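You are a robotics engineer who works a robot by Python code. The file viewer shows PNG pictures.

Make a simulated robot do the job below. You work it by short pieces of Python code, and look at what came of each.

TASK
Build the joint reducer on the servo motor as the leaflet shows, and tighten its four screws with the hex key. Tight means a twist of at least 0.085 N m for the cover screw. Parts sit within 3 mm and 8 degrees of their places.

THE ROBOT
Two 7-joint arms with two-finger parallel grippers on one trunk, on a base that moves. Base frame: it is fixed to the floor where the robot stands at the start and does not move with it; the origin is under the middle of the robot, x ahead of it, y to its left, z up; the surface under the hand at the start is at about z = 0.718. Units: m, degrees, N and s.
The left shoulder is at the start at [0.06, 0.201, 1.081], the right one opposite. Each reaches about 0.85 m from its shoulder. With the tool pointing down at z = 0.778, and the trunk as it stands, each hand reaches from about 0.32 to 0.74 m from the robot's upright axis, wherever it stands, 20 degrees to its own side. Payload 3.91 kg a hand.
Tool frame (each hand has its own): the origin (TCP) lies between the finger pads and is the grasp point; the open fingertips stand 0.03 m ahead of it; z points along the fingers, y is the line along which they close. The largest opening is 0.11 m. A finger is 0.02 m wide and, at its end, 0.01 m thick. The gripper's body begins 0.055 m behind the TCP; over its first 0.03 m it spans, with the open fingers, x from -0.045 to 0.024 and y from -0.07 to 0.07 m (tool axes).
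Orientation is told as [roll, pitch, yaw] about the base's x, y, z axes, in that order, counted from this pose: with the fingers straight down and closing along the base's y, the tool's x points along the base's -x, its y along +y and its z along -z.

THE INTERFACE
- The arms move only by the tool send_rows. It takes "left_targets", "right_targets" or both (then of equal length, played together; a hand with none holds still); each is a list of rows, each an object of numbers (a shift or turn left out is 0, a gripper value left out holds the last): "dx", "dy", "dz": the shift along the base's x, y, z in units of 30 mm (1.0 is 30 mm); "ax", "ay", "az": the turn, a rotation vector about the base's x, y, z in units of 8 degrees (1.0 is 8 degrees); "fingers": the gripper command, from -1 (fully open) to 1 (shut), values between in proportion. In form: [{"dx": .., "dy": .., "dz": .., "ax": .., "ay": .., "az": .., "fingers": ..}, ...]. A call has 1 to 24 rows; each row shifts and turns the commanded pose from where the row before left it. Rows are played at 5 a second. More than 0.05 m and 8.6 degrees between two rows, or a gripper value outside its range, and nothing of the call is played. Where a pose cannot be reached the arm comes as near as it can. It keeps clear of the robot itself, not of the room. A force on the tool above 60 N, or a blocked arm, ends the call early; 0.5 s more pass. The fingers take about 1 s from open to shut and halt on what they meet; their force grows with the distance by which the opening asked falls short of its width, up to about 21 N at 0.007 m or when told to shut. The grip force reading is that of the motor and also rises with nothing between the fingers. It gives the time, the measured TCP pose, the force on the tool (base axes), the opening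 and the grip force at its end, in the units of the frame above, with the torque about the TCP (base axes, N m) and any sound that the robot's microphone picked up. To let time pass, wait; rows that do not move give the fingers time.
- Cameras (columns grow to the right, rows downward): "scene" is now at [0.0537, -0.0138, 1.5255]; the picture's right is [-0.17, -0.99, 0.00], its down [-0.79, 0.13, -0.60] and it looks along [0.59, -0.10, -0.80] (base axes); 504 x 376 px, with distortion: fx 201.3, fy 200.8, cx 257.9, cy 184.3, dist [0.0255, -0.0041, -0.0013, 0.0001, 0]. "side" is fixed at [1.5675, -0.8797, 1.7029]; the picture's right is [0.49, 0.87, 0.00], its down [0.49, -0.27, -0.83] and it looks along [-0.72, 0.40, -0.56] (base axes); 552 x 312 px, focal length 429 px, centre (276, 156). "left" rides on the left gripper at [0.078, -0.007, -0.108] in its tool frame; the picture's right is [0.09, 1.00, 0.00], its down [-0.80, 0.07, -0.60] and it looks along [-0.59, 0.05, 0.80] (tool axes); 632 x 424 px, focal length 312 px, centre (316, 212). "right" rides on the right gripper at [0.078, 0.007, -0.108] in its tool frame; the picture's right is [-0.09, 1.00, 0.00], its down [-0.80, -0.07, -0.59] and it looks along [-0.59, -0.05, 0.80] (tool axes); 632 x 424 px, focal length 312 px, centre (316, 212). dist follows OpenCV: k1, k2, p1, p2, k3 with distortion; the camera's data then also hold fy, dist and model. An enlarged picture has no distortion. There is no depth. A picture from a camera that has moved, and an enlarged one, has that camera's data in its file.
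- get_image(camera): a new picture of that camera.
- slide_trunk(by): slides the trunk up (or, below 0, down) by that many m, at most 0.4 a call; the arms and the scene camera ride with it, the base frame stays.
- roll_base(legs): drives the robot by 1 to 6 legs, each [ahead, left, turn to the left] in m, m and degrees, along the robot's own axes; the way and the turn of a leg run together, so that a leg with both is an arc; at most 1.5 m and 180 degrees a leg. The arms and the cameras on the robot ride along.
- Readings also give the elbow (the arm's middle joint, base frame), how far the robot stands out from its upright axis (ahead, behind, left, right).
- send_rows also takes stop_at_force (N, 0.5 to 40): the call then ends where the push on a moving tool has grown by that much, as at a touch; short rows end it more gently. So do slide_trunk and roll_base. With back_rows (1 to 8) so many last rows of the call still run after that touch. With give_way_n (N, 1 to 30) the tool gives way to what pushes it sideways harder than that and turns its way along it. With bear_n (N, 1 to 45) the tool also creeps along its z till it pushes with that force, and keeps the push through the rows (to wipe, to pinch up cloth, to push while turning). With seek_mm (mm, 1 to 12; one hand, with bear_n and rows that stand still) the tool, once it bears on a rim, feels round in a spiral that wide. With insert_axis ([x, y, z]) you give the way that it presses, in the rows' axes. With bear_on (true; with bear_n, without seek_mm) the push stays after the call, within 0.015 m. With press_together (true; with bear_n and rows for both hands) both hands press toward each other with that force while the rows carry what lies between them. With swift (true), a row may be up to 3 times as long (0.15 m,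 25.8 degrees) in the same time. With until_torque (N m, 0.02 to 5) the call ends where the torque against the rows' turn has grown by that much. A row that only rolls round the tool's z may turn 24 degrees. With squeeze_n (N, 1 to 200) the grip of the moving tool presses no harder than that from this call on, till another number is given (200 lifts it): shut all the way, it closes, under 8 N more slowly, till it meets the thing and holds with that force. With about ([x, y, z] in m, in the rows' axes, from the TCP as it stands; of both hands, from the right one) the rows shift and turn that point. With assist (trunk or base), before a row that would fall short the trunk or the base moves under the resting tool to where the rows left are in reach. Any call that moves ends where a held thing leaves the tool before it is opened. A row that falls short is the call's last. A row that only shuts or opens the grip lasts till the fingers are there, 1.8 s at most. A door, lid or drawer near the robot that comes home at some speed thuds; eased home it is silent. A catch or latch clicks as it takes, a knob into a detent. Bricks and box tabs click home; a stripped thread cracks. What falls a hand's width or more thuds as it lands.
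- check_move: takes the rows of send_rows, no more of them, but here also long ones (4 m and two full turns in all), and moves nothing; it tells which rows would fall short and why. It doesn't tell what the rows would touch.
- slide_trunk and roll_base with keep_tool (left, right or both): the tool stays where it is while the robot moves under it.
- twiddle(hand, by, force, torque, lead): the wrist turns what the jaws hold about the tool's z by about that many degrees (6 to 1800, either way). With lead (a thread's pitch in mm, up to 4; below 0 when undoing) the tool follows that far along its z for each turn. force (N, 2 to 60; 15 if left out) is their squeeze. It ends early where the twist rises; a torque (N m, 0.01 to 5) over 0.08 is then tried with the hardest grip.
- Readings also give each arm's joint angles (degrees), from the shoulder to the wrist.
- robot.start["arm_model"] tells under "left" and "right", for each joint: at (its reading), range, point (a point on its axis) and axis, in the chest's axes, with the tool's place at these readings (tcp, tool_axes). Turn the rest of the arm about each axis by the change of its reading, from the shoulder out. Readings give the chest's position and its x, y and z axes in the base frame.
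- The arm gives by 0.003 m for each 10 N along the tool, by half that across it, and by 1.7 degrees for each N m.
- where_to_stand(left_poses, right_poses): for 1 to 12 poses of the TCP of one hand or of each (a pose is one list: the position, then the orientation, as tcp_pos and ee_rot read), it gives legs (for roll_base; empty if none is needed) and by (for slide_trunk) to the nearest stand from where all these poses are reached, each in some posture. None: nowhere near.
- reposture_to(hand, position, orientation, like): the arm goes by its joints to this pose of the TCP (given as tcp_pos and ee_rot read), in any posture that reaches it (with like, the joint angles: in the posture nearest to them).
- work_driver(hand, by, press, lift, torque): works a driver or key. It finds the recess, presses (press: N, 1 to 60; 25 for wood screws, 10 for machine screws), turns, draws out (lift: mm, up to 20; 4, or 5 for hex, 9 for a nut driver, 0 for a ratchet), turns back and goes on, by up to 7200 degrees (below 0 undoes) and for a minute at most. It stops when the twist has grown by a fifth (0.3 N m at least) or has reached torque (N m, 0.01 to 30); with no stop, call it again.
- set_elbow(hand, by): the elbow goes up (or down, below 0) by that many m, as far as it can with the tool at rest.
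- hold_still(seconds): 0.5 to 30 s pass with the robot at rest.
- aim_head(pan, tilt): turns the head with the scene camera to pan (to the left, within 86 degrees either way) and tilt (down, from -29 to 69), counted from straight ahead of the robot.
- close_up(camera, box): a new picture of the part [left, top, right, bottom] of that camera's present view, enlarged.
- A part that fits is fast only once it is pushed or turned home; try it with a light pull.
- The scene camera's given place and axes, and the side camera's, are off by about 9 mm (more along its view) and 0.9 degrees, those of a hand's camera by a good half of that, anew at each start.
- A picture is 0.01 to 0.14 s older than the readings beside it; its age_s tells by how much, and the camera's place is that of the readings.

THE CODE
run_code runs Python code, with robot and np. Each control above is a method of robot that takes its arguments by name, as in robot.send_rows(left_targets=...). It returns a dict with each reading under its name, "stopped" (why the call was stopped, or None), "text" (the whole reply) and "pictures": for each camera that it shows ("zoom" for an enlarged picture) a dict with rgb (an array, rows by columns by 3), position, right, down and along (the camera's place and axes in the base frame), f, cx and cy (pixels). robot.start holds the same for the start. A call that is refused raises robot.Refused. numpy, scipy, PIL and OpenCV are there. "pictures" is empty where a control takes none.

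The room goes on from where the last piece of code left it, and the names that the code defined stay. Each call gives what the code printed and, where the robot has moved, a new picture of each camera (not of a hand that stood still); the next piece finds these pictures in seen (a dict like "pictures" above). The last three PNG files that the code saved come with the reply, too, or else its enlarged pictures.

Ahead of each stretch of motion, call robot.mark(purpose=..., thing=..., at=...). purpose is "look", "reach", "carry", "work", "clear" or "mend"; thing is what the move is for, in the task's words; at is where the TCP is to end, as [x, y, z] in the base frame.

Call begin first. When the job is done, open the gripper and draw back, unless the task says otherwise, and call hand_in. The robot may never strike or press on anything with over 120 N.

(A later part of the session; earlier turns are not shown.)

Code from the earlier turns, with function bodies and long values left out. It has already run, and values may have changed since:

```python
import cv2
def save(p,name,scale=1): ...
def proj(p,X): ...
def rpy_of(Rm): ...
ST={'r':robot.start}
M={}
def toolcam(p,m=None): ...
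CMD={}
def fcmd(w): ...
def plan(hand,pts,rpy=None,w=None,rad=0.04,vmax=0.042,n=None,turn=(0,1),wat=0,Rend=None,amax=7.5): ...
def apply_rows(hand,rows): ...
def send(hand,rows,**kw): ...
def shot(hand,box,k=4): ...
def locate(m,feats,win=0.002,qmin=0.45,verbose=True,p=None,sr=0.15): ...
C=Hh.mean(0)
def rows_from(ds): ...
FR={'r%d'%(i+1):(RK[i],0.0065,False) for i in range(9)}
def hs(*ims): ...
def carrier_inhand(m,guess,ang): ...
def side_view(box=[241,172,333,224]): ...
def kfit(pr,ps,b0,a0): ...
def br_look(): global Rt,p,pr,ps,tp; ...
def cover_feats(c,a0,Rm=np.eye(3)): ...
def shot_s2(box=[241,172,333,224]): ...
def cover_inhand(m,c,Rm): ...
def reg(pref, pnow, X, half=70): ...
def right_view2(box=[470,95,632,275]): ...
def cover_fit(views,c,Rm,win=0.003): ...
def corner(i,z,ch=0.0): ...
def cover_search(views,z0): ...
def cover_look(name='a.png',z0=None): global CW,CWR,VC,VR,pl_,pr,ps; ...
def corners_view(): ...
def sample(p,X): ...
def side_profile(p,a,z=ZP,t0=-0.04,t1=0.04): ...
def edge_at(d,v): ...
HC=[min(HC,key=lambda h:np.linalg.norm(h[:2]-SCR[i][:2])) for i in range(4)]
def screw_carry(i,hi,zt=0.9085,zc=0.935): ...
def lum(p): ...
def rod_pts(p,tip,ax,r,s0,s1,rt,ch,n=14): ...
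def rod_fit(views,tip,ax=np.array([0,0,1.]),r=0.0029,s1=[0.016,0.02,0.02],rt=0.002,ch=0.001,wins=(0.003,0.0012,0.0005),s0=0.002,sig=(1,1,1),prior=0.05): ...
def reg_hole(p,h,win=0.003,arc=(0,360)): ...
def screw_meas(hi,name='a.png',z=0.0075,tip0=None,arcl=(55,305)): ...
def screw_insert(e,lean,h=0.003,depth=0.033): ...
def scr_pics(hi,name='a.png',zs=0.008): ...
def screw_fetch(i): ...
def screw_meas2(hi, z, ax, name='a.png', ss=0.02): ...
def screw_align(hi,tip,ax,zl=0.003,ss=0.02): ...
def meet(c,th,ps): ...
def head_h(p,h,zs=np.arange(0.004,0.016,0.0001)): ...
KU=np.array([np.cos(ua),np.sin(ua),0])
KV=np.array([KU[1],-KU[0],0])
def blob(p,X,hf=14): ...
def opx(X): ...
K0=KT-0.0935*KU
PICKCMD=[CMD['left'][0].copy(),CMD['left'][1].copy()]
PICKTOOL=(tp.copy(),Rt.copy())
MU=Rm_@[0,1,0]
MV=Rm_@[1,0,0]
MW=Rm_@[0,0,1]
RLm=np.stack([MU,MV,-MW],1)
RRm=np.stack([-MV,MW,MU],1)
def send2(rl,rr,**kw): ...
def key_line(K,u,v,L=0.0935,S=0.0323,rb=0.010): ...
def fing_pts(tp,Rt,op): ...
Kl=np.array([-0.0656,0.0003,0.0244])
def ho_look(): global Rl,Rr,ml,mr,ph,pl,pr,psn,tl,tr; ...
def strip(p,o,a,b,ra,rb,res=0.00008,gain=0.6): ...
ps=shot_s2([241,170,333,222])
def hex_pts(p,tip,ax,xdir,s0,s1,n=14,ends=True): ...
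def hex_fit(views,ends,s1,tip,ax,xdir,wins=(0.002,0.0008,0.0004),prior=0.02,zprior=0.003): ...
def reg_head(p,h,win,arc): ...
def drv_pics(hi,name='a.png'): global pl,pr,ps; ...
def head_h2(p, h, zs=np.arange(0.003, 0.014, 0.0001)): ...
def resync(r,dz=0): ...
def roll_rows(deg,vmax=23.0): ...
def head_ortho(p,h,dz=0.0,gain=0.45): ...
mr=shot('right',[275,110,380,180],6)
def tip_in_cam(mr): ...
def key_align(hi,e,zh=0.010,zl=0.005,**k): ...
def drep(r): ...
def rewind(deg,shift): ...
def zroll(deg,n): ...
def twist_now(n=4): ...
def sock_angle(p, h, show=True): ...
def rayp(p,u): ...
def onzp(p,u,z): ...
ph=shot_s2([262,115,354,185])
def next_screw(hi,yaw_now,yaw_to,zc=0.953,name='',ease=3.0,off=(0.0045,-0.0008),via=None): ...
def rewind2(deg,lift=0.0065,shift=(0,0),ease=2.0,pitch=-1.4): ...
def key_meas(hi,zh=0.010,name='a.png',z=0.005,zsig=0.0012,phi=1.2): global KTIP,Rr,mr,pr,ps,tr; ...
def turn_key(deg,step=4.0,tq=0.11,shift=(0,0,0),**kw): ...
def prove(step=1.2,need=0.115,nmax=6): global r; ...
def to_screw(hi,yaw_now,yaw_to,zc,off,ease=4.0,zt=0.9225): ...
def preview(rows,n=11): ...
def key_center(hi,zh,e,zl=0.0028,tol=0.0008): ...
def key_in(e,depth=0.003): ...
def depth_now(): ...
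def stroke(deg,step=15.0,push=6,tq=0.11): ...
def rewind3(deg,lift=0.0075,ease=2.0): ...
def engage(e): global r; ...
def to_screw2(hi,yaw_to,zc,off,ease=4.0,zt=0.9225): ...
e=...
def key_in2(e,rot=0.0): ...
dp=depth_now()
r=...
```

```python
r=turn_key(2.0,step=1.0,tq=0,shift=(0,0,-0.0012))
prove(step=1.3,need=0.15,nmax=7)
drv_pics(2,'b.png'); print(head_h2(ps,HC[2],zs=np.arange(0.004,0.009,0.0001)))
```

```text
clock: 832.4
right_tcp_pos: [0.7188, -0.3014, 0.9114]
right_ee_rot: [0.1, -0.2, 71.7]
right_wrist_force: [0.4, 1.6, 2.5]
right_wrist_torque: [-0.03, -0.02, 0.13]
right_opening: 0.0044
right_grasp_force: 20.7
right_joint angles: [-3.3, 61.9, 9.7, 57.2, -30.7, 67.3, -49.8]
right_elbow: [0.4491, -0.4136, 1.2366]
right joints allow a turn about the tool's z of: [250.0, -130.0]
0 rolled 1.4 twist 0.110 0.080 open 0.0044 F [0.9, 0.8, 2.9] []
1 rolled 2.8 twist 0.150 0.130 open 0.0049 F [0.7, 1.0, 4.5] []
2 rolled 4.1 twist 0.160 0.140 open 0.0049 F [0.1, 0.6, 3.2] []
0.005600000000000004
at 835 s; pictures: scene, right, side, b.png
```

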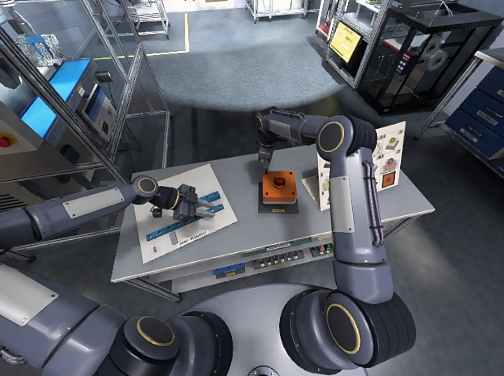

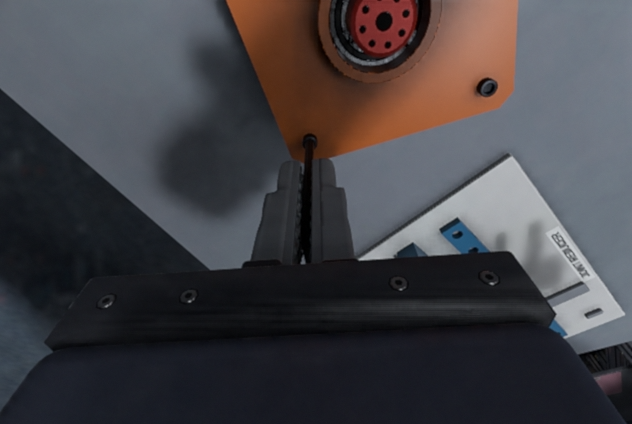

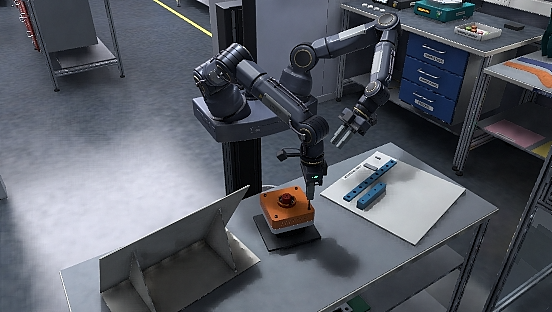

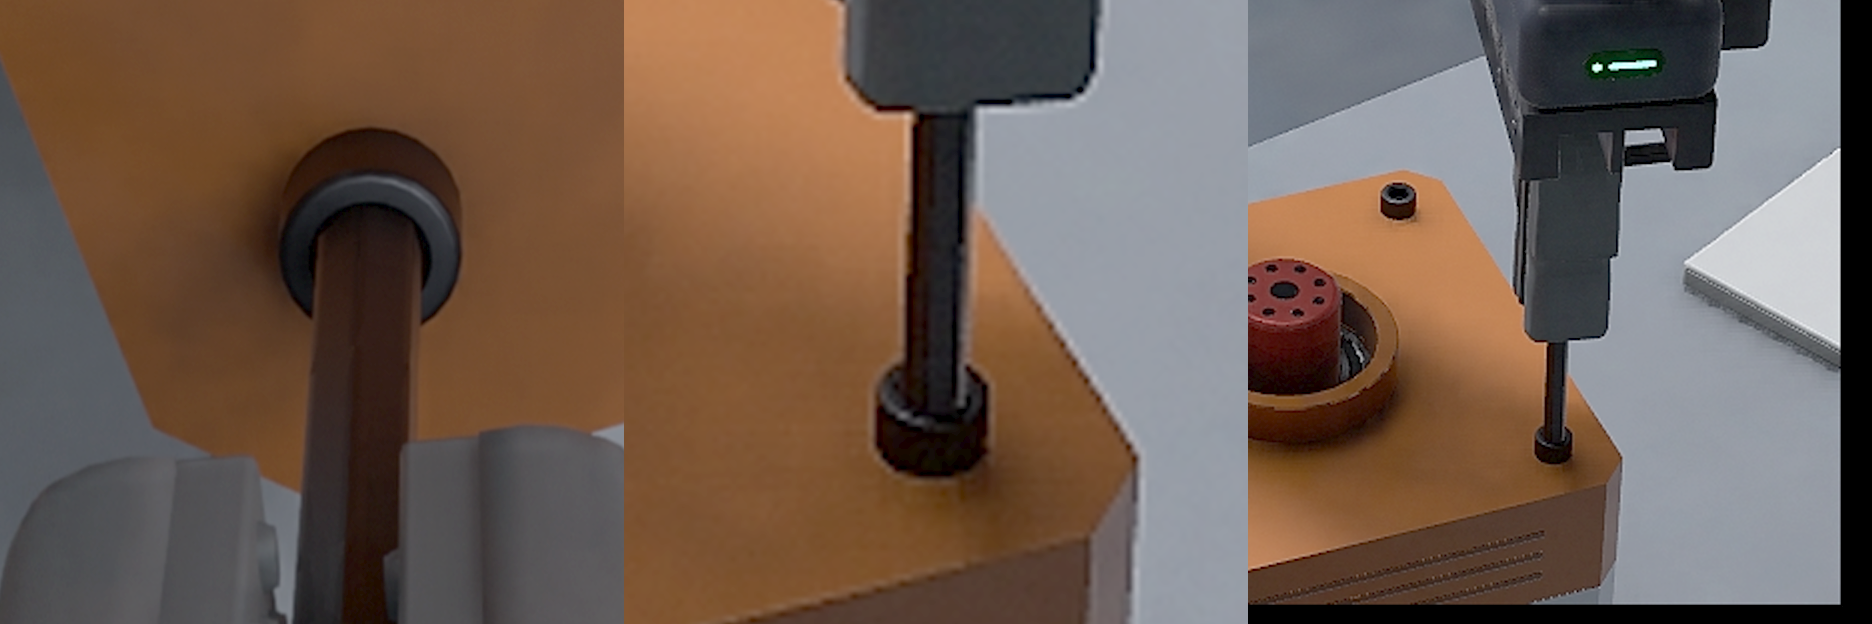

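```python
resync(r)
sv=[CMD['right'][0].copy(),CMD['right'][1].copy()]
first=zroll(-4,1)+rows_from([[0,0,0.003],[0,0,0.006]]); apply_rows('right',first); c0=CMD['right'][0].copy()
HO=np.array([0.5302,-0.1013,0.933])
pre=HO-MU*0.075; fin=HO-MU*0.006
rows=first+plan('right',[[c0[0],c0[1],0.975],pre-MU*0.02+[0.01,0,-0.005],pre+MU*0.015,fin],Rend=RRm,rad=[0.04,0.045,0.02,0],vmax=0.036,turn=(0.06,0.72),amax=8.4)
CMD['right']=sv
print(len(rows)); P=preview(rows,40)
tlc,Rlc=np.array(r['left_tcp_pos']),RLm
print(np.c_[P,np.linalg.norm(P[:,:2]-C[:2],axis=1),(P-tlc)@Rlc].round(4))
q=robot.check_move(right_targets=rows[:24]); print(q['text'])
print(MV, FR.keys())
```

```text
24
[[ 0.7192 -0.3002  0.8349  0.0757 -0.1173  0.1897  0.2305]
 [ 0.7192 -0.3002  0.8379  0.0757 -0.1195  0.1897  0.2283]
 [ 0.7192 -0.3002  0.8439  0.0757 -0.1237  0.1897  0.2241]
 [ 0.7192 -0.3002  0.8458  0.0757 -0.1251  0.1897  0.2227]
 [ 0.7183 -0.2989  0.8517  0.0758 -0.1282  0.1888  0.2177]
 [ 0.7166 -0.2963  0.8613  0.0763 -0.1332  0.1871  0.209 ]
 [ 0.7134 -0.2919  0.8745  0.0771 -0.1394  0.1839  0.1965]
 [ 0.7058 -0.2833  0.8896  0.0788 -0.1441  0.1763  0.1798]
 [ 0.6917 -0.2691  0.9013  0.0845 -0.1423  0.1622  0.1615]
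 [ 0.6736 -0.2511  0.9067  0.0974 -0.1334  0.1441  0.145 ]
 [ 0.6544 -0.2315  0.9109  0.1161 -0.1225  0.1249  0.1282]
 [ 0.6348 -0.2112  0.9156  0.1386 -0.1115  0.1053  0.1105]
 [ 0.6153 -0.1908  0.9206  0.163  -0.1006  0.0858  0.0925]
 [ 0.596  -0.1708  0.9257  0.1879 -0.0901  0.0665  0.0747]
 [ 0.5773 -0.1518  0.9307  0.2125 -0.0801  0.0478  0.0578]
 [ 0.5595 -0.1339  0.9347  0.2361 -0.0703  0.03    0.0422]
 [ 0.5439 -0.1162  0.9354  0.2589 -0.0583  0.0144  0.0292]
 [ 0.5347 -0.0987  0.9282  0.2786 -0.0408  0.0052  0.022 ]
 [ 0.5317 -0.0846  0.9159  0.2926 -0.0221  0.0022  0.0207]
 [ 0.5311 -0.073   0.9045  0.3033 -0.0059  0.0016  0.0205]
 [ 0.5311 -0.0638  0.8953  0.3117  0.0071  0.0016  0.0205]
 [ 0.5311 -0.0571  0.8886  0.3178  0.0166  0.0016  0.0205]
 [ 0.5311 -0.053   0.8845  0.3215  0.0224  0.0016  0.0205]
 [ 0.5311 -0.0516  0.8831  0.3228  0.0244  0.0016  0.0205]]
every row is in reach
[1. 0. 0.] dict_keys(['r1', 'r2', 'r3', 'r4', 'r5', 'r6', 'r7', 'r8', 'r9'])
at 835 s; pictures: scene, side
```

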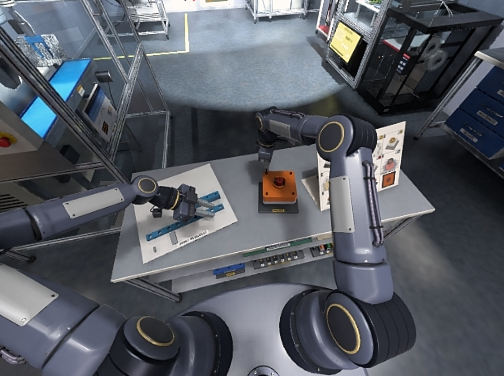

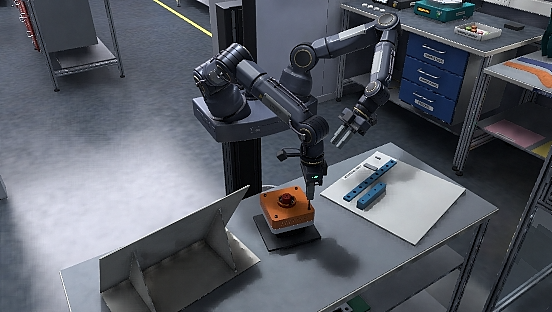

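```python
robot.mark(purpose='carry',thing='hex key to the left hand',at=[float(x) for x in fin])
r=send('right',rows)
m0=M['ho_l2']; print(m0.get('box'), m0['rgb'].shape, m0['f'], m0['cx'], m0['cy'])
k=m0['f']/312; box=[316-m0['cx']/k,212-m0['cy']/k]; box=[int(round(box[0])),int(round(box[1]))]; box+= [int(round(box[0]+m0['rgb'].shape[1]/k)),int(round(box[1]+m0['rgb'].shape[0]/k))]; print(box,k)
ml=shot('left',box,int(round(k))); ho_look()
def drawpts(p,X,col=(255,0,255),rad=2):
    im=np.ascontiguousarray(p['rgb']).copy()
    im=(255*(im/255.)**0.7).astype(np.uint8)
    for u in proj(p,X): cv2.circle(im,(int(round(u[0])),int(round(u[1]))),rad,col,-1)
    return im
KLn=key_line(Kl,np.array([1.,0,0]),np.array([0,1.,0]))
save(hs(drawpts(toolcam(m0),KLn),drawpts(toolcam(ml),KLn)),'a.png')
save(ph['rgb'],'b.png')
```

```text
t=840.2 right cmd [ 0.5302 -0.1055  0.9372] tcp-cmd [ 0.7 -0.4 -3.8]  rot [44.8, 0.1, -0.1] F [0.4, 0.1, 0.2] T [-0.01, -0.02, 0.03] open 0.0045 21.7 | stopped: None
    ["right joints allow a turn about the tool's z of: [210.0, -240.0]"]
None (1100, 1100, 3) 1559.4 480.0 760.0
[220, 60, 440, 280] 4.9980769230769235
at 840 s; pictures: scene, right, side, b.png
```

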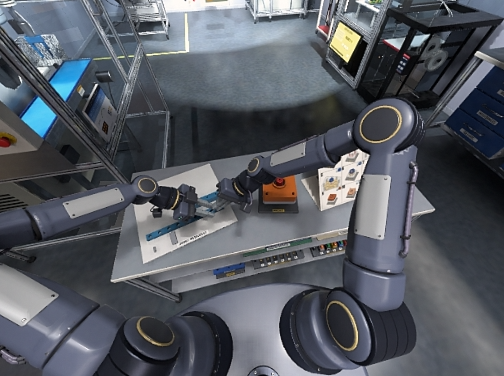

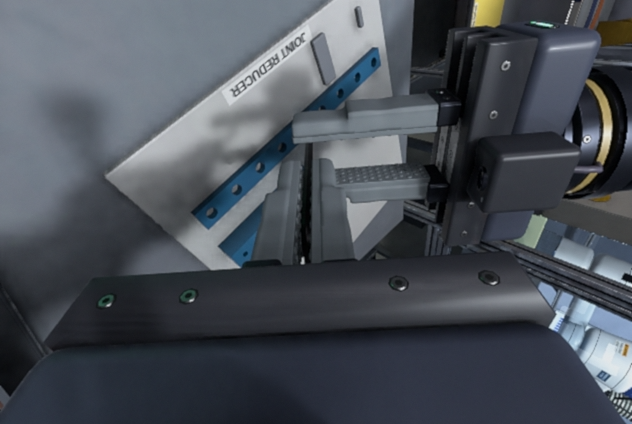

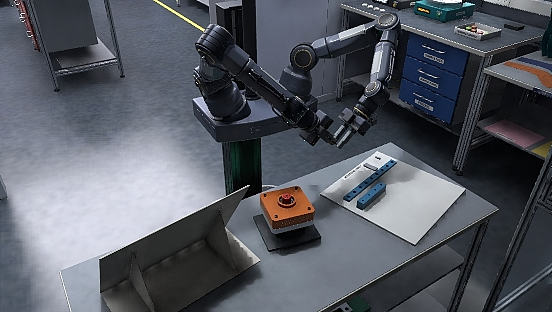

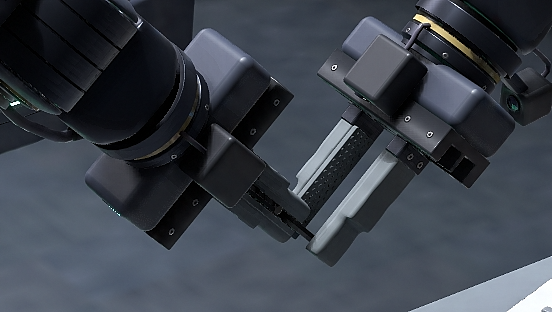

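```python
im=hs(drawpts(toolcam(m0),KLn),drawpts(toolcam(ml),KLn)); print(im.shape)
save(cv2.resize(im,None,fx=0.8,fy=0.8,interpolation=cv2.INTER_AREA),'c.png')
```

```text
(1100, 2200, 3)
at 840 s; pictures: c.png
```

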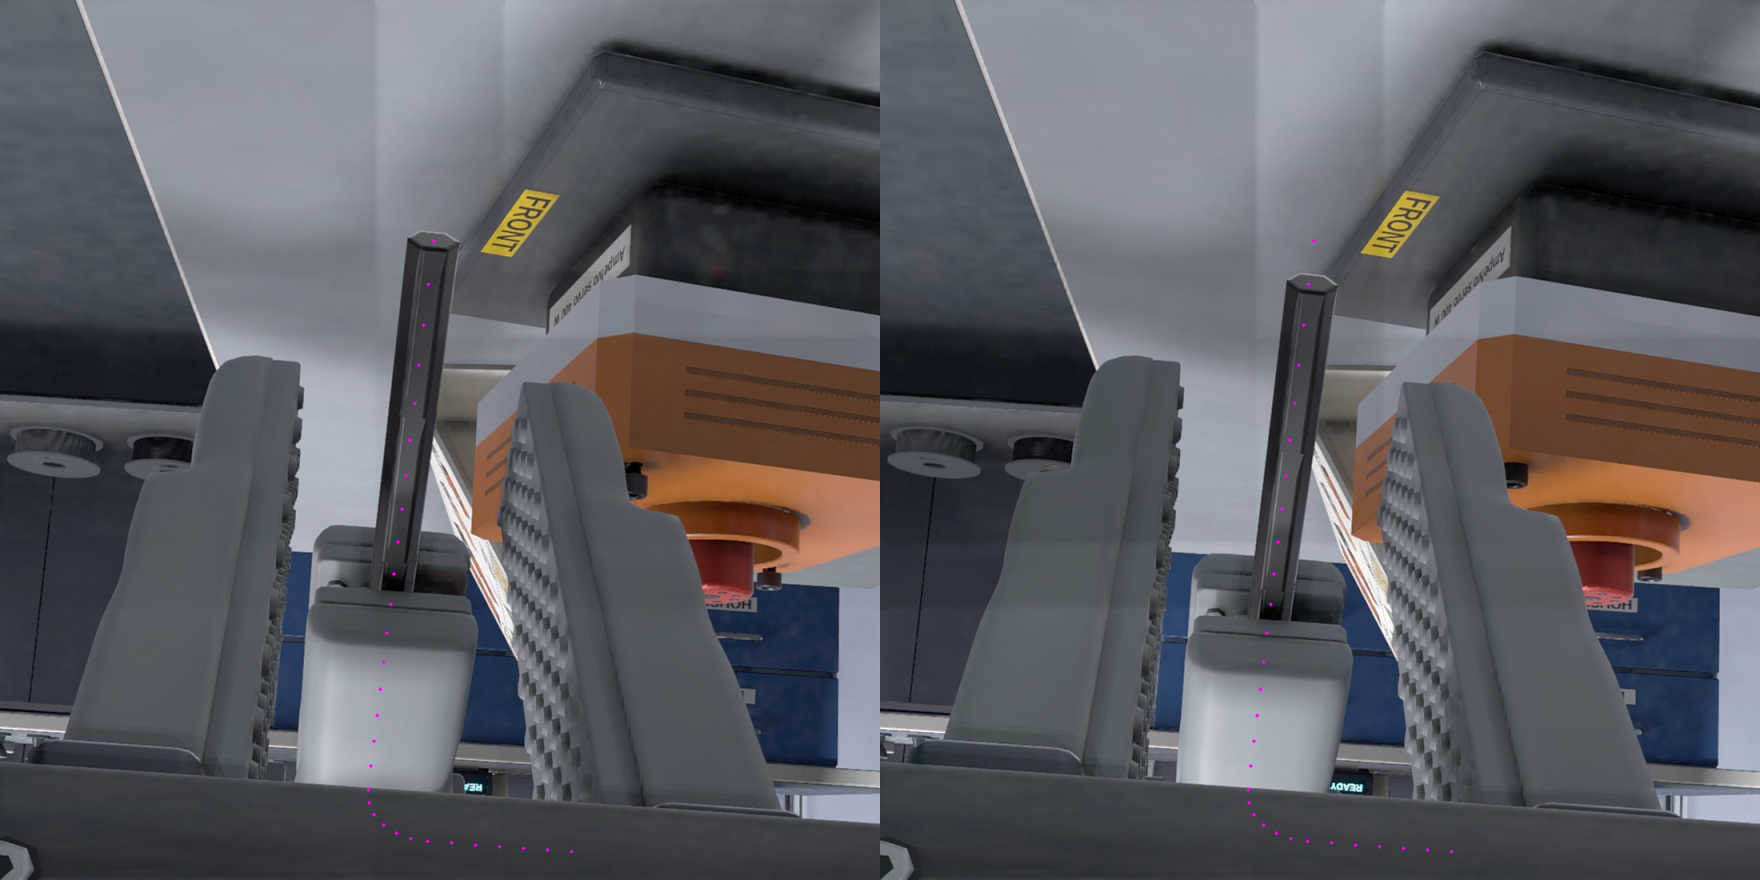

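```python
m1=M['ho_r2']; print(m1['rgb'].shape,mr['rgb'].shape,m1['cx'],mr['cx'],m1['cy'],mr['cy'])
k=m1['f']/312; box=[316-m1['cx']/k,212-m1['cy']/k]; box=[int(round(box[0])),int(round(box[1]))]; box+= [int(round(box[0]+m1['rgb'].shape[1]/k)),int(round(box[1]+m1['rgb'].shape[0]/k))]; print(box,k)
mr2=shot('right',box,int(round(k)))
# left finger outline in the right tool frame, for the old pose and for 5 mm short
def Lpts(back):
    R_lr=RRm.T@RLm; o=np.array([-0.0003,0,0.0764])-R_lr@np.array([0.0279-back,0,0.0246])
    zz=np.linspace(-0.04,0.0335,16)
    X=np.vstack([np.c_[0*zz+x,0*zz+y,zz] for x,y in[(-0.01,0.013),(-0.01,-0.013),(0.01,0.013)]])
    return X@R_lr.T+o
im=hs(drawpts(toolcam(m1),Lpts(0)),drawpts(toolcam(mr2),Lpts(0.005)))
save(cv2.resize(im,None,fx=0.9,fy=0.9,interpolation=cv2.INTER_AREA),'c.png')
```

```text
(1050, 850, 3) (1050, 850, 3) 430.0 430.0 710.0 710.0
[230, 70, 400, 280] 4.9980769230769235
at 840 s; pictures: c.png
```

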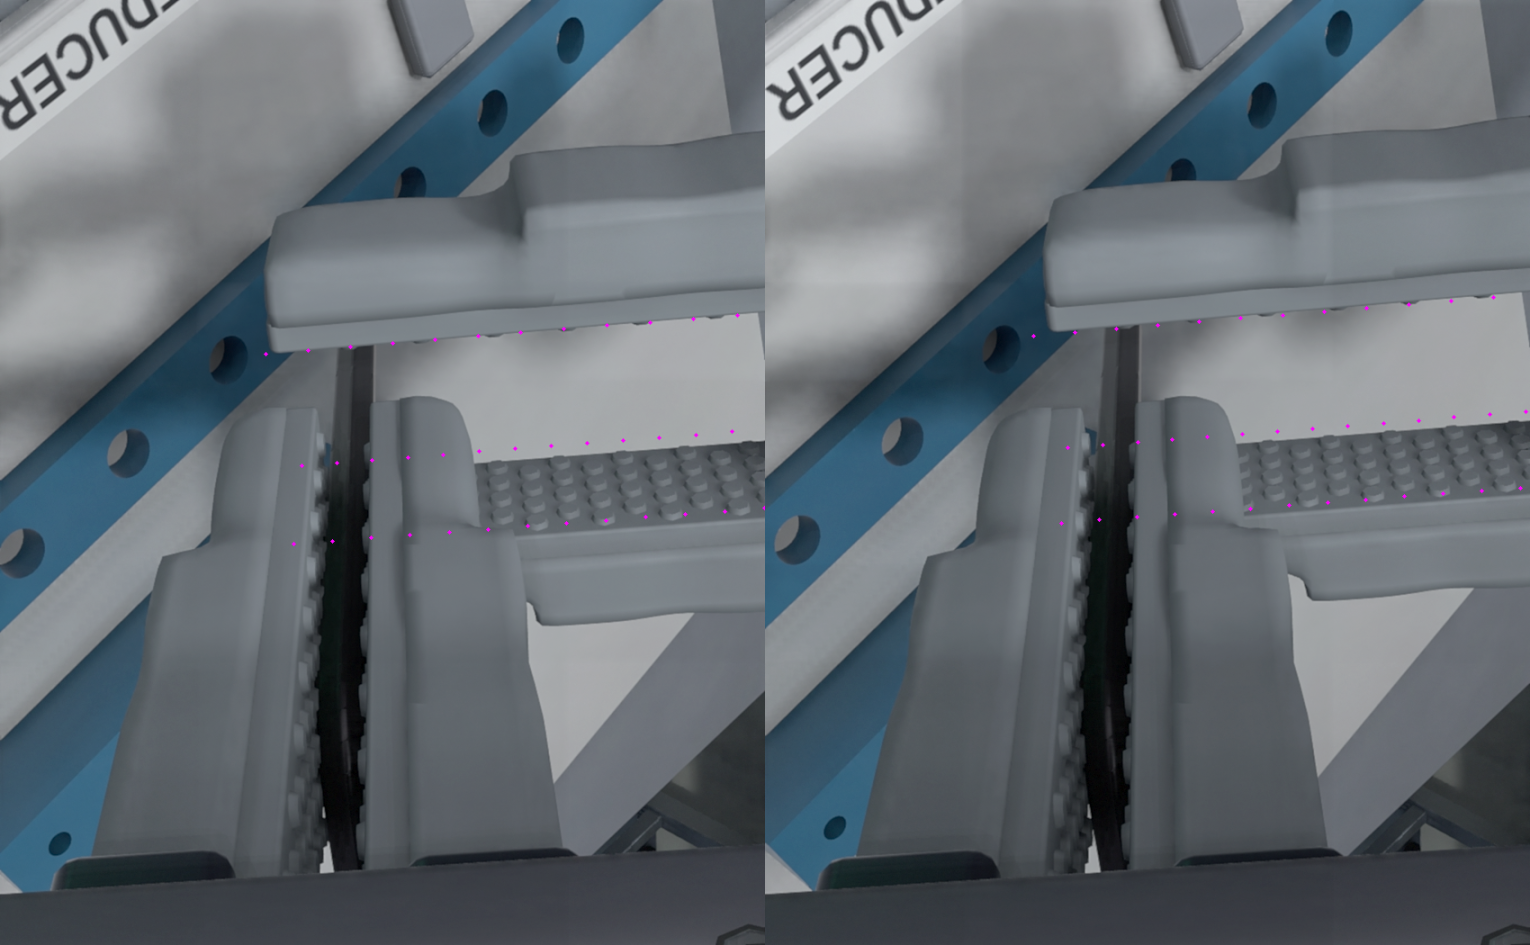

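```python
d=MU*0.0048+MW*0.0013
r=send('right',rows_from([d*0.5,d*0.5]))
robot.mark(purpose='reach',thing='hex key',at=[0.5297,-0.0564,0.9159])
r=send('left',[dict(fingers=1.0)],squeeze_n=200)
print(r['right_wrist_force'],r['right_opening'])
ml=shot('left',[220,60,440,280],5); ho_look()
im=hs(drawpts(toolcam(ml),KLn)[:1050],drawpts(toolcam(mr),Lpts(0)[:1]))
save(cv2.resize(im,None,fx=0.8,fy=0.8,interpolation=cv2.INTER_AREA),'c.png')
```

```text
t=841.0 right cmd [ 0.5302 -0.1012  0.9348] tcp-cmd [ 0.2  0.8 -3.2]  rot [44.8, 0.2, 0.0] F [-1.2, -0.3, -1.0] T [0.02, 0.01, 0.01] open 0.0045 21.3 | stopped: None
    ["right joints allow a turn about the tool's z of: [210.0, -240.0]"]
t=841.8 left cmd [ 0.5297 -0.0564  0.9159] tcp-cmd [-0.2  1.9 -0.8]  rot [0.1, -44.7, -90.0] F [1.2, 1.0, 0.4] T [-0.03, -0.01, 0.01] open 0.0046 21.3 | stopped: None
    ["left joints allow a turn about the tool's z of: [120.0, -320.0]"]
[-1.5, 0.2, -0.3] 0.0045
at 842 s; pictures: scene, right, left, side, c.png
```

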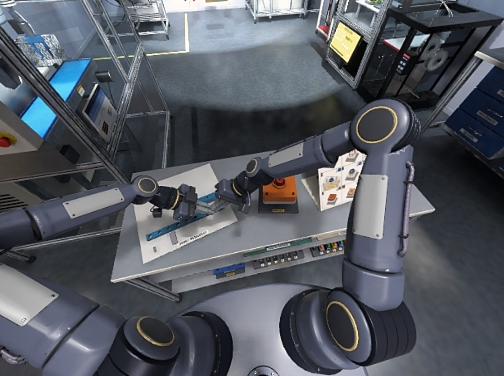

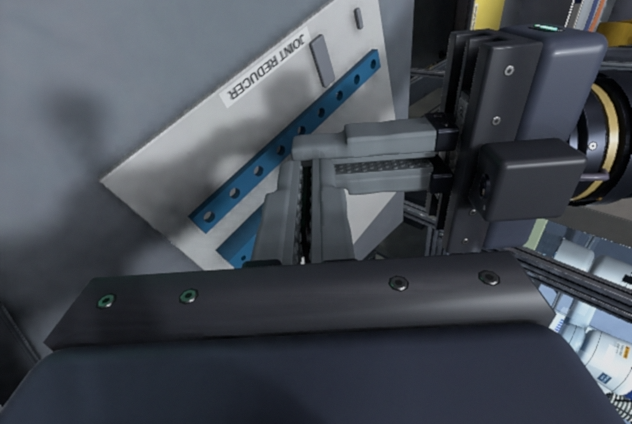

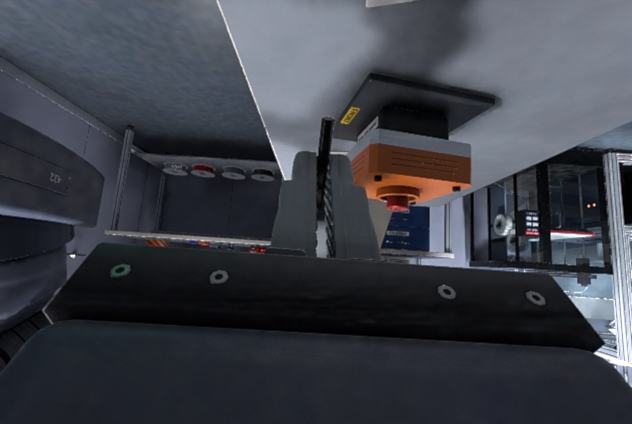

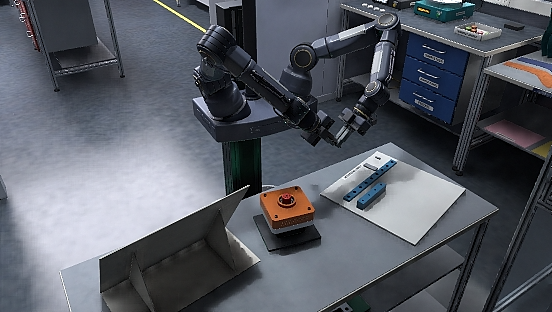

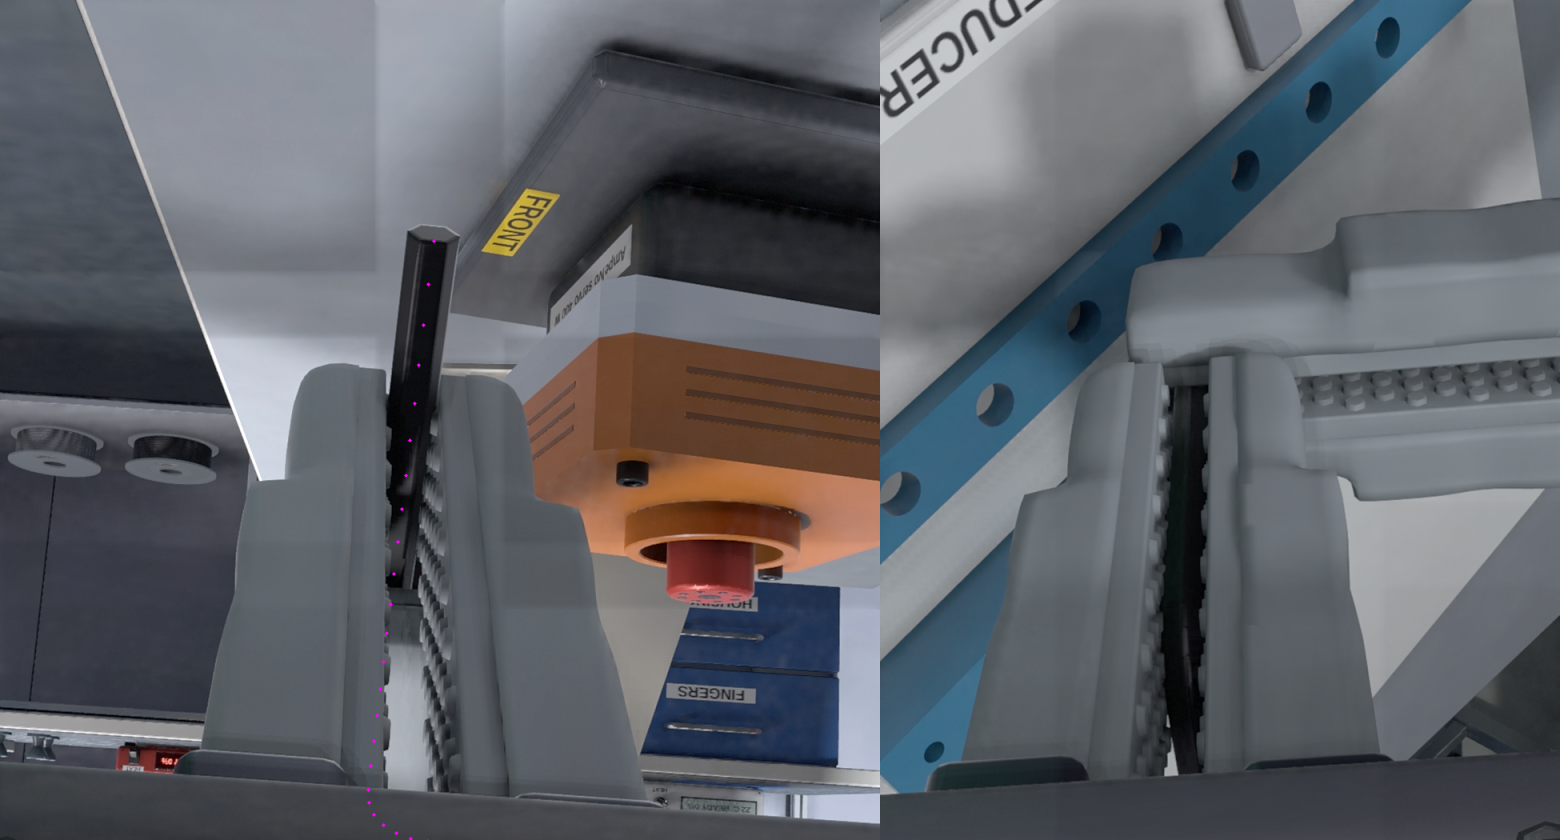

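```python
endr=CMD['right'][0]-MU*0.13
robot.mark(purpose='clear',thing='hex key',at=[float(x) for x in endr])
rows=plan('right',[endr],vmax=0.03)
for i in range(len(rows)//2+1,len(rows)): rows[i]['fingers']=-1.0
r=send('right',[dict(fingers=fcmd(0.028))]+rows)
print(r['left_opening'],r['left_wrist_force'])
ml=shot('left',[220,60,440,280],5); ph=shot_s2([305,110,377,151]); ph2=shot_s2([270,90,400,163])
im=hs(cv2.resize(drawpts(toolcam(ml),KLn),(780,780),interpolation=cv2.INTER_AREA),cv2.resize(ph['rgb'],(1104,624),interpolation=cv2.INTER_CUBIC))
save(im,'c.png')
```

```text
t=844.3 right cmd [ 0.5302 -0.1932  1.0267] tcp-cmd [-0.2 -1.3 -3. ]  rot [44.8, 0.0, -0.4] F [-0.2, 0.0, -0.3] T [0.03, 0.02, -0.02] open 0.1094 0.2 | stopped: None
    ["right joints allow a turn about the tool's z of: [200.0, -240.0]"]
0.0046 [-0.3, -0.2, 0.9]
at 844 s; pictures: scene, right, side, c.png
```

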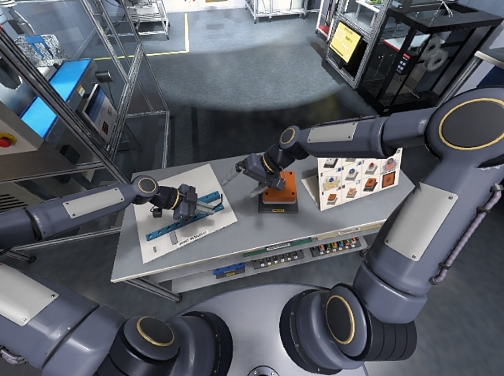

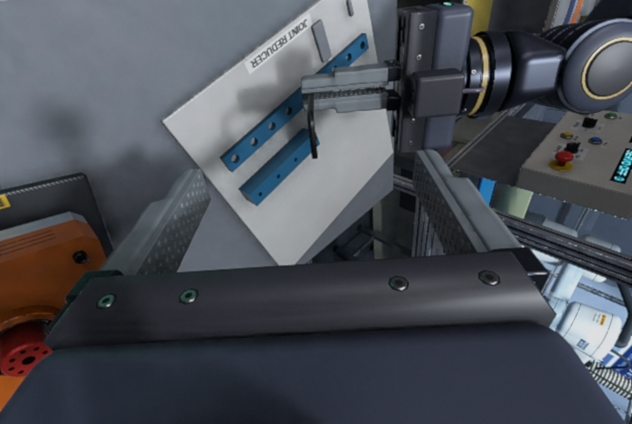

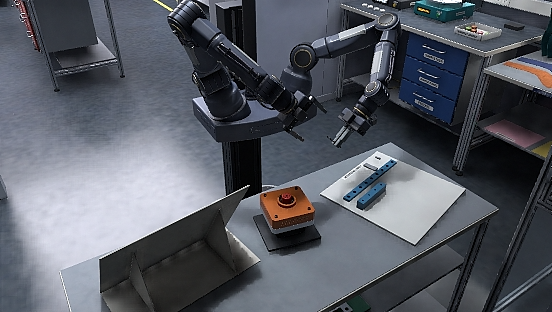

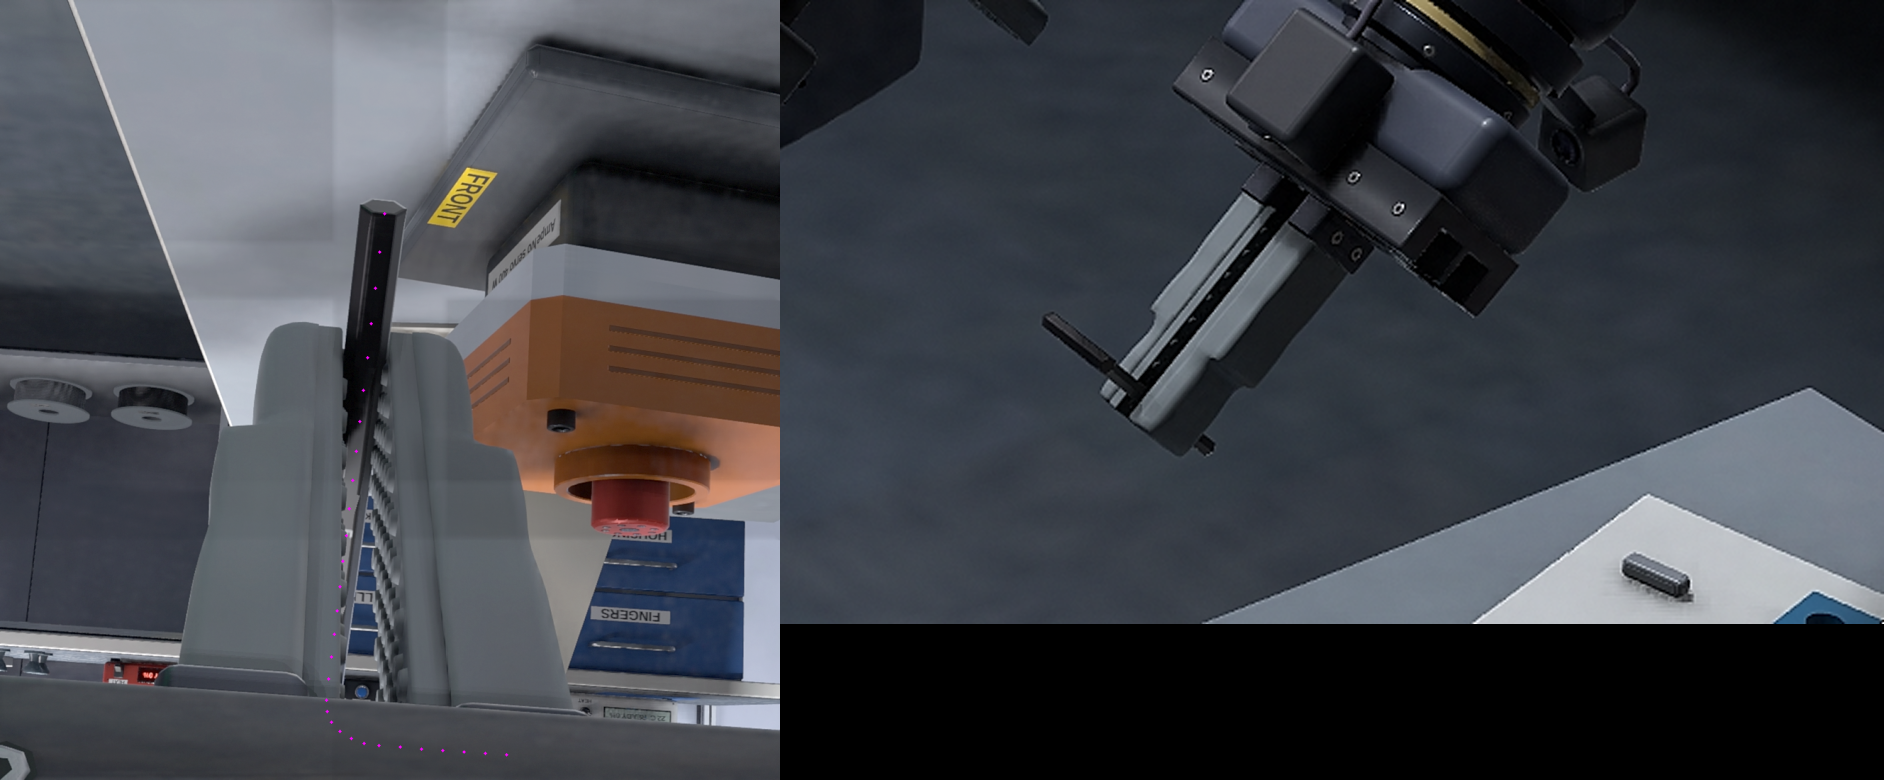

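```python
pk,Rk=PICKCMD
hov=pk+[0,0,0.018]
rows=plan('left',[[0.505,0.08,0.885],[pk[0],pk[1],0.85],hov],Rend=Rk,rad=[0.06,0.05,0],vmax=0.04,turn=(0,0.72))
sv=[CMD['left'][0].copy(),CMD['left'][1].copy()]; out=[]
for row in rows:
    apply_rows('left',[row]); out.append(np.r_[CMD['left'][0],(CMD['left'][0]+KLn@CMD['left'][1].T)[:,2].min()])
CMD['left']=sv; print(len(rows)); print(np.round(out,3))
q=robot.check_move(left_targets=rows); print(q['text'])
if 'every row is in reach' in q['text']:
    robot.mark(purpose='carry',thing='hex key back to its rests',at=[float(x) for x in pk])
    r=send('left',rows+[dict()])
    ml=shot('left',[170,0,560,240],5); pl,tl,Rl=locate(ml,FR,win=0.003,sr=0.2)
    home=key_line(np.r_[K0[:2],0.7369],KU,KV)
    save(cv2.resize(drawpts(pl,home,rad=3),None,fx=0.8,fy=0.8,interpolation=cv2.INTER_AREA),'c.png')
    print('tool - pick tool',((tl-PICKTOOL[0])*1000).round(1),rpy_of(Rl),rpy_of(PICKTOOL[1]))
```

```text
12
[[ 0.529 -0.052  0.915  0.878]
 [ 0.526 -0.038  0.912  0.875]
 [ 0.522 -0.015  0.907  0.871]
 [ 0.517  0.014  0.9    0.866]
 [ 0.511  0.047  0.892  0.86 ]
 [ 0.504  0.083  0.882  0.852]
 [ 0.498  0.118  0.869  0.842]
 [ 0.493  0.147  0.85   0.825]
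 [ 0.491  0.161  0.824  0.799]
 [ 0.49   0.163  0.801  0.776]
 [ 0.49   0.163  0.786  0.762]
 [ 0.49   0.163  0.781  0.757]]
every row is in reach
t=847.2 left cmd [0.4902 0.1633 0.781 ] tcp-cmd [-0.8  1.  -2.2]  rot [-0.1, 0.4, -71.7] F [-0.2, -0.4, -0.6] T [0.0, 0.03, 0.0] open 0.0046 20.9 | stopped: None
    ["left joints allow a turn about the tool's z of: [140.0, -320.0]"]
located by ['r8', 'r9'] rms px 0.04 shift [ 0.3   1.5  -0.18] [ 0.04 -0.    0.01] tool [0.4912 0.1656 0.778 ] [ -0.03   0.27 -71.87] tool-cmd [ 1.    2.32 -3.06]
tool - pick tool [-0.  -1.7 16.6] [ -0.0329   0.2654 -71.8717] [  0.152    0.1434 -72.0402]
at 847 s; pictures: scene, left, side, c.png
```

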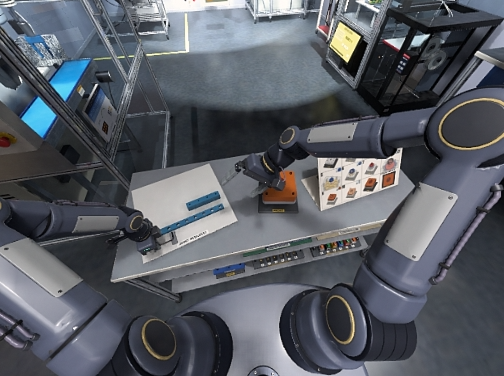

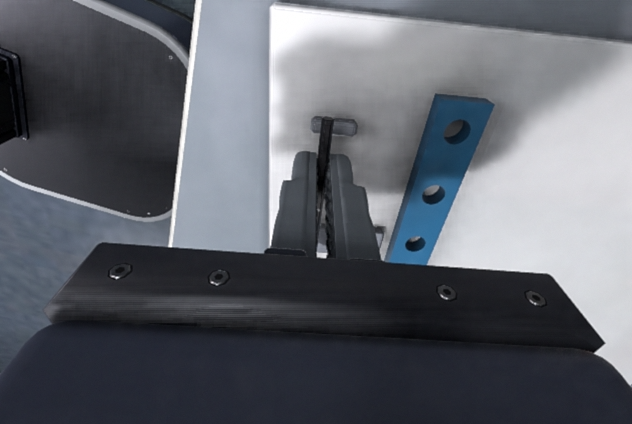

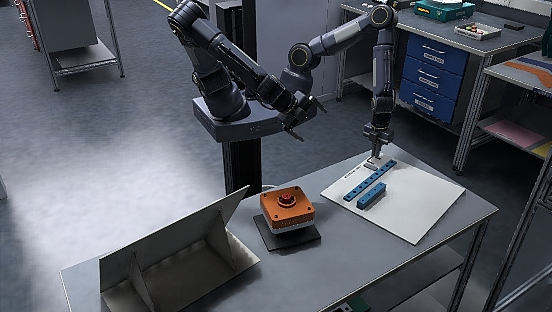

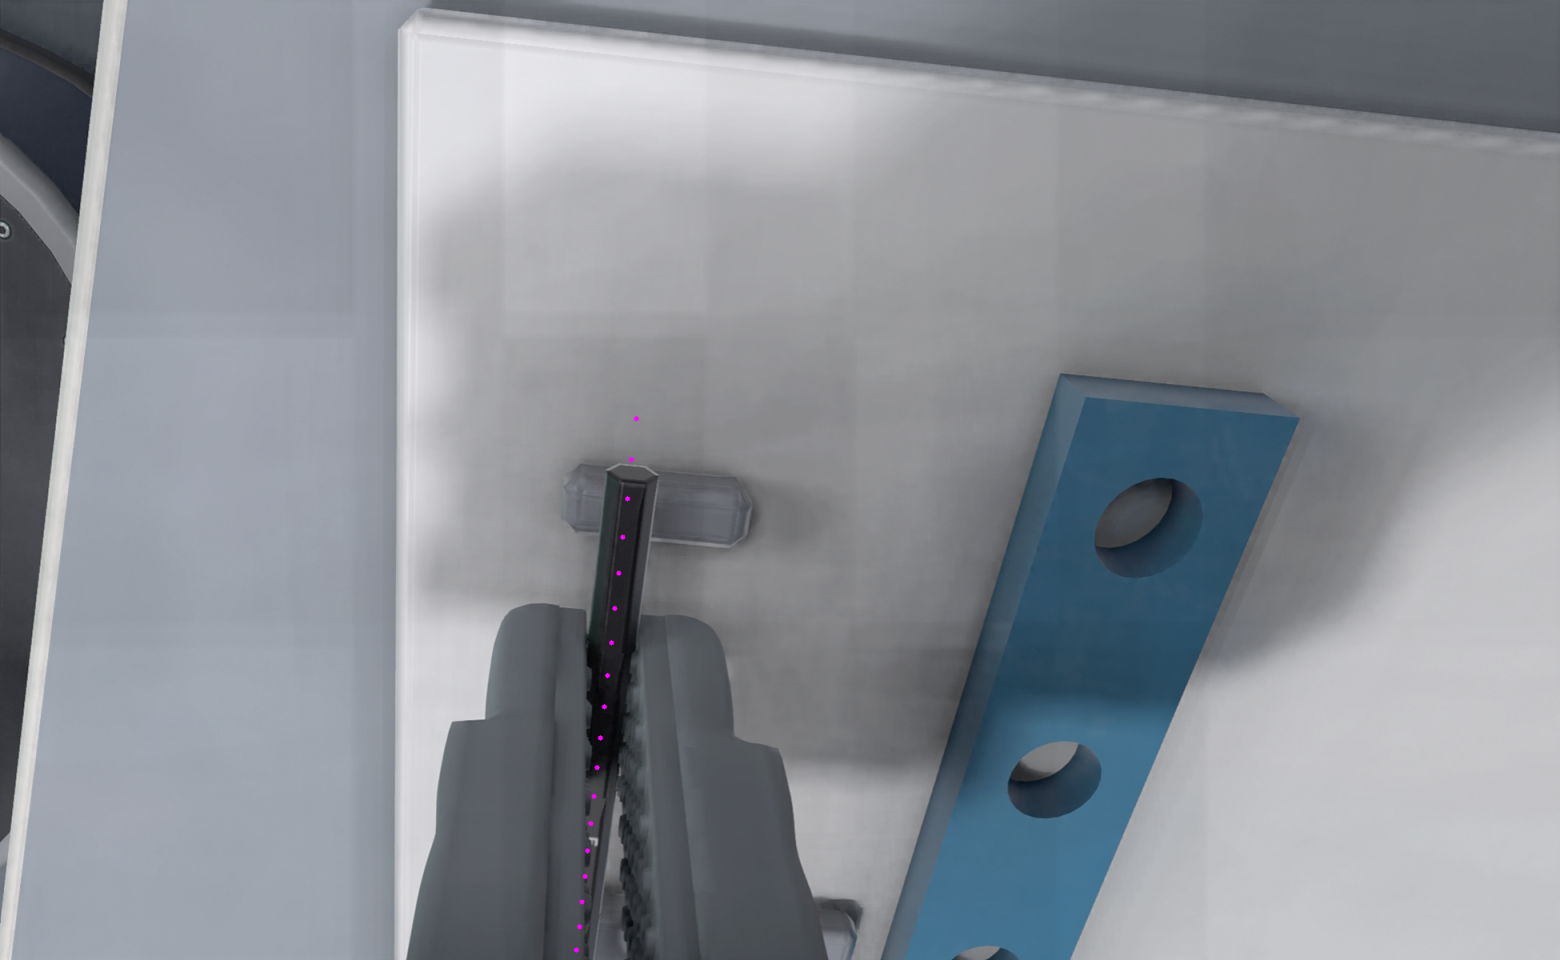

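```python
r=send('left',rows_from([[0,0.0006,-0.005],[0,0.0004,-0.005],[0,0,-0.004],[0,0,-0.0015],[0,0,-0.001],[0,0,-0.001],[0,0,-0.0008]])+[dict()],stop_at_force=3.5)
if r['stopped']: CMD['left']=[np.array(r['left_tcp_pos']),CMD['left'][1]]
ml=shot('left',[170,0,560,240],5); pl,tl,Rl=locate(ml,FR,win=0.003,sr=0.2)
print('tool - pick tool',((tl-PICKTOOL[0])*1000).round(1),rpy_of(Rl))
ph=shot_s2([345,140,409,176])
save(hs(cv2.resize(drawpts(pl,home,rad=3),None,fx=0.5,fy=0.5,interpolation=cv2.INTER_AREA),cv2.resize(ph['rgb'],(900,509),interpolation=cv2.INTER_CUBIC)),'c.png')
```

```text
t=849.0 left cmd [0.4902 0.1643 0.7627] tcp-cmd [ 0.8  1.2 -0.7]  rot [-0.1, 0.4, -71.7] F [-1.1, -0.6, -0.6] T [0.04, 0.03, 0.0] open 0.0046 21.0 | stopped: None
    ["left joints allow a turn about the tool's z of: [140.0, -320.0]"]
located by ['r8', 'r9'] rms px 0.12 shift [ 0.23  0.97 -0.68] [ 0.05  0.01 -0.02] tool [0.492  0.1674 0.7614] [ -0.07   0.45 -71.75] tool-cmd [ 1.81  3.15 -1.31]
tool - pick tool [0.8 0.2 0. ] [ -0.0676   0.4465 -71.7548]
at 849 s; pictures: scene, left, side, c.png
```

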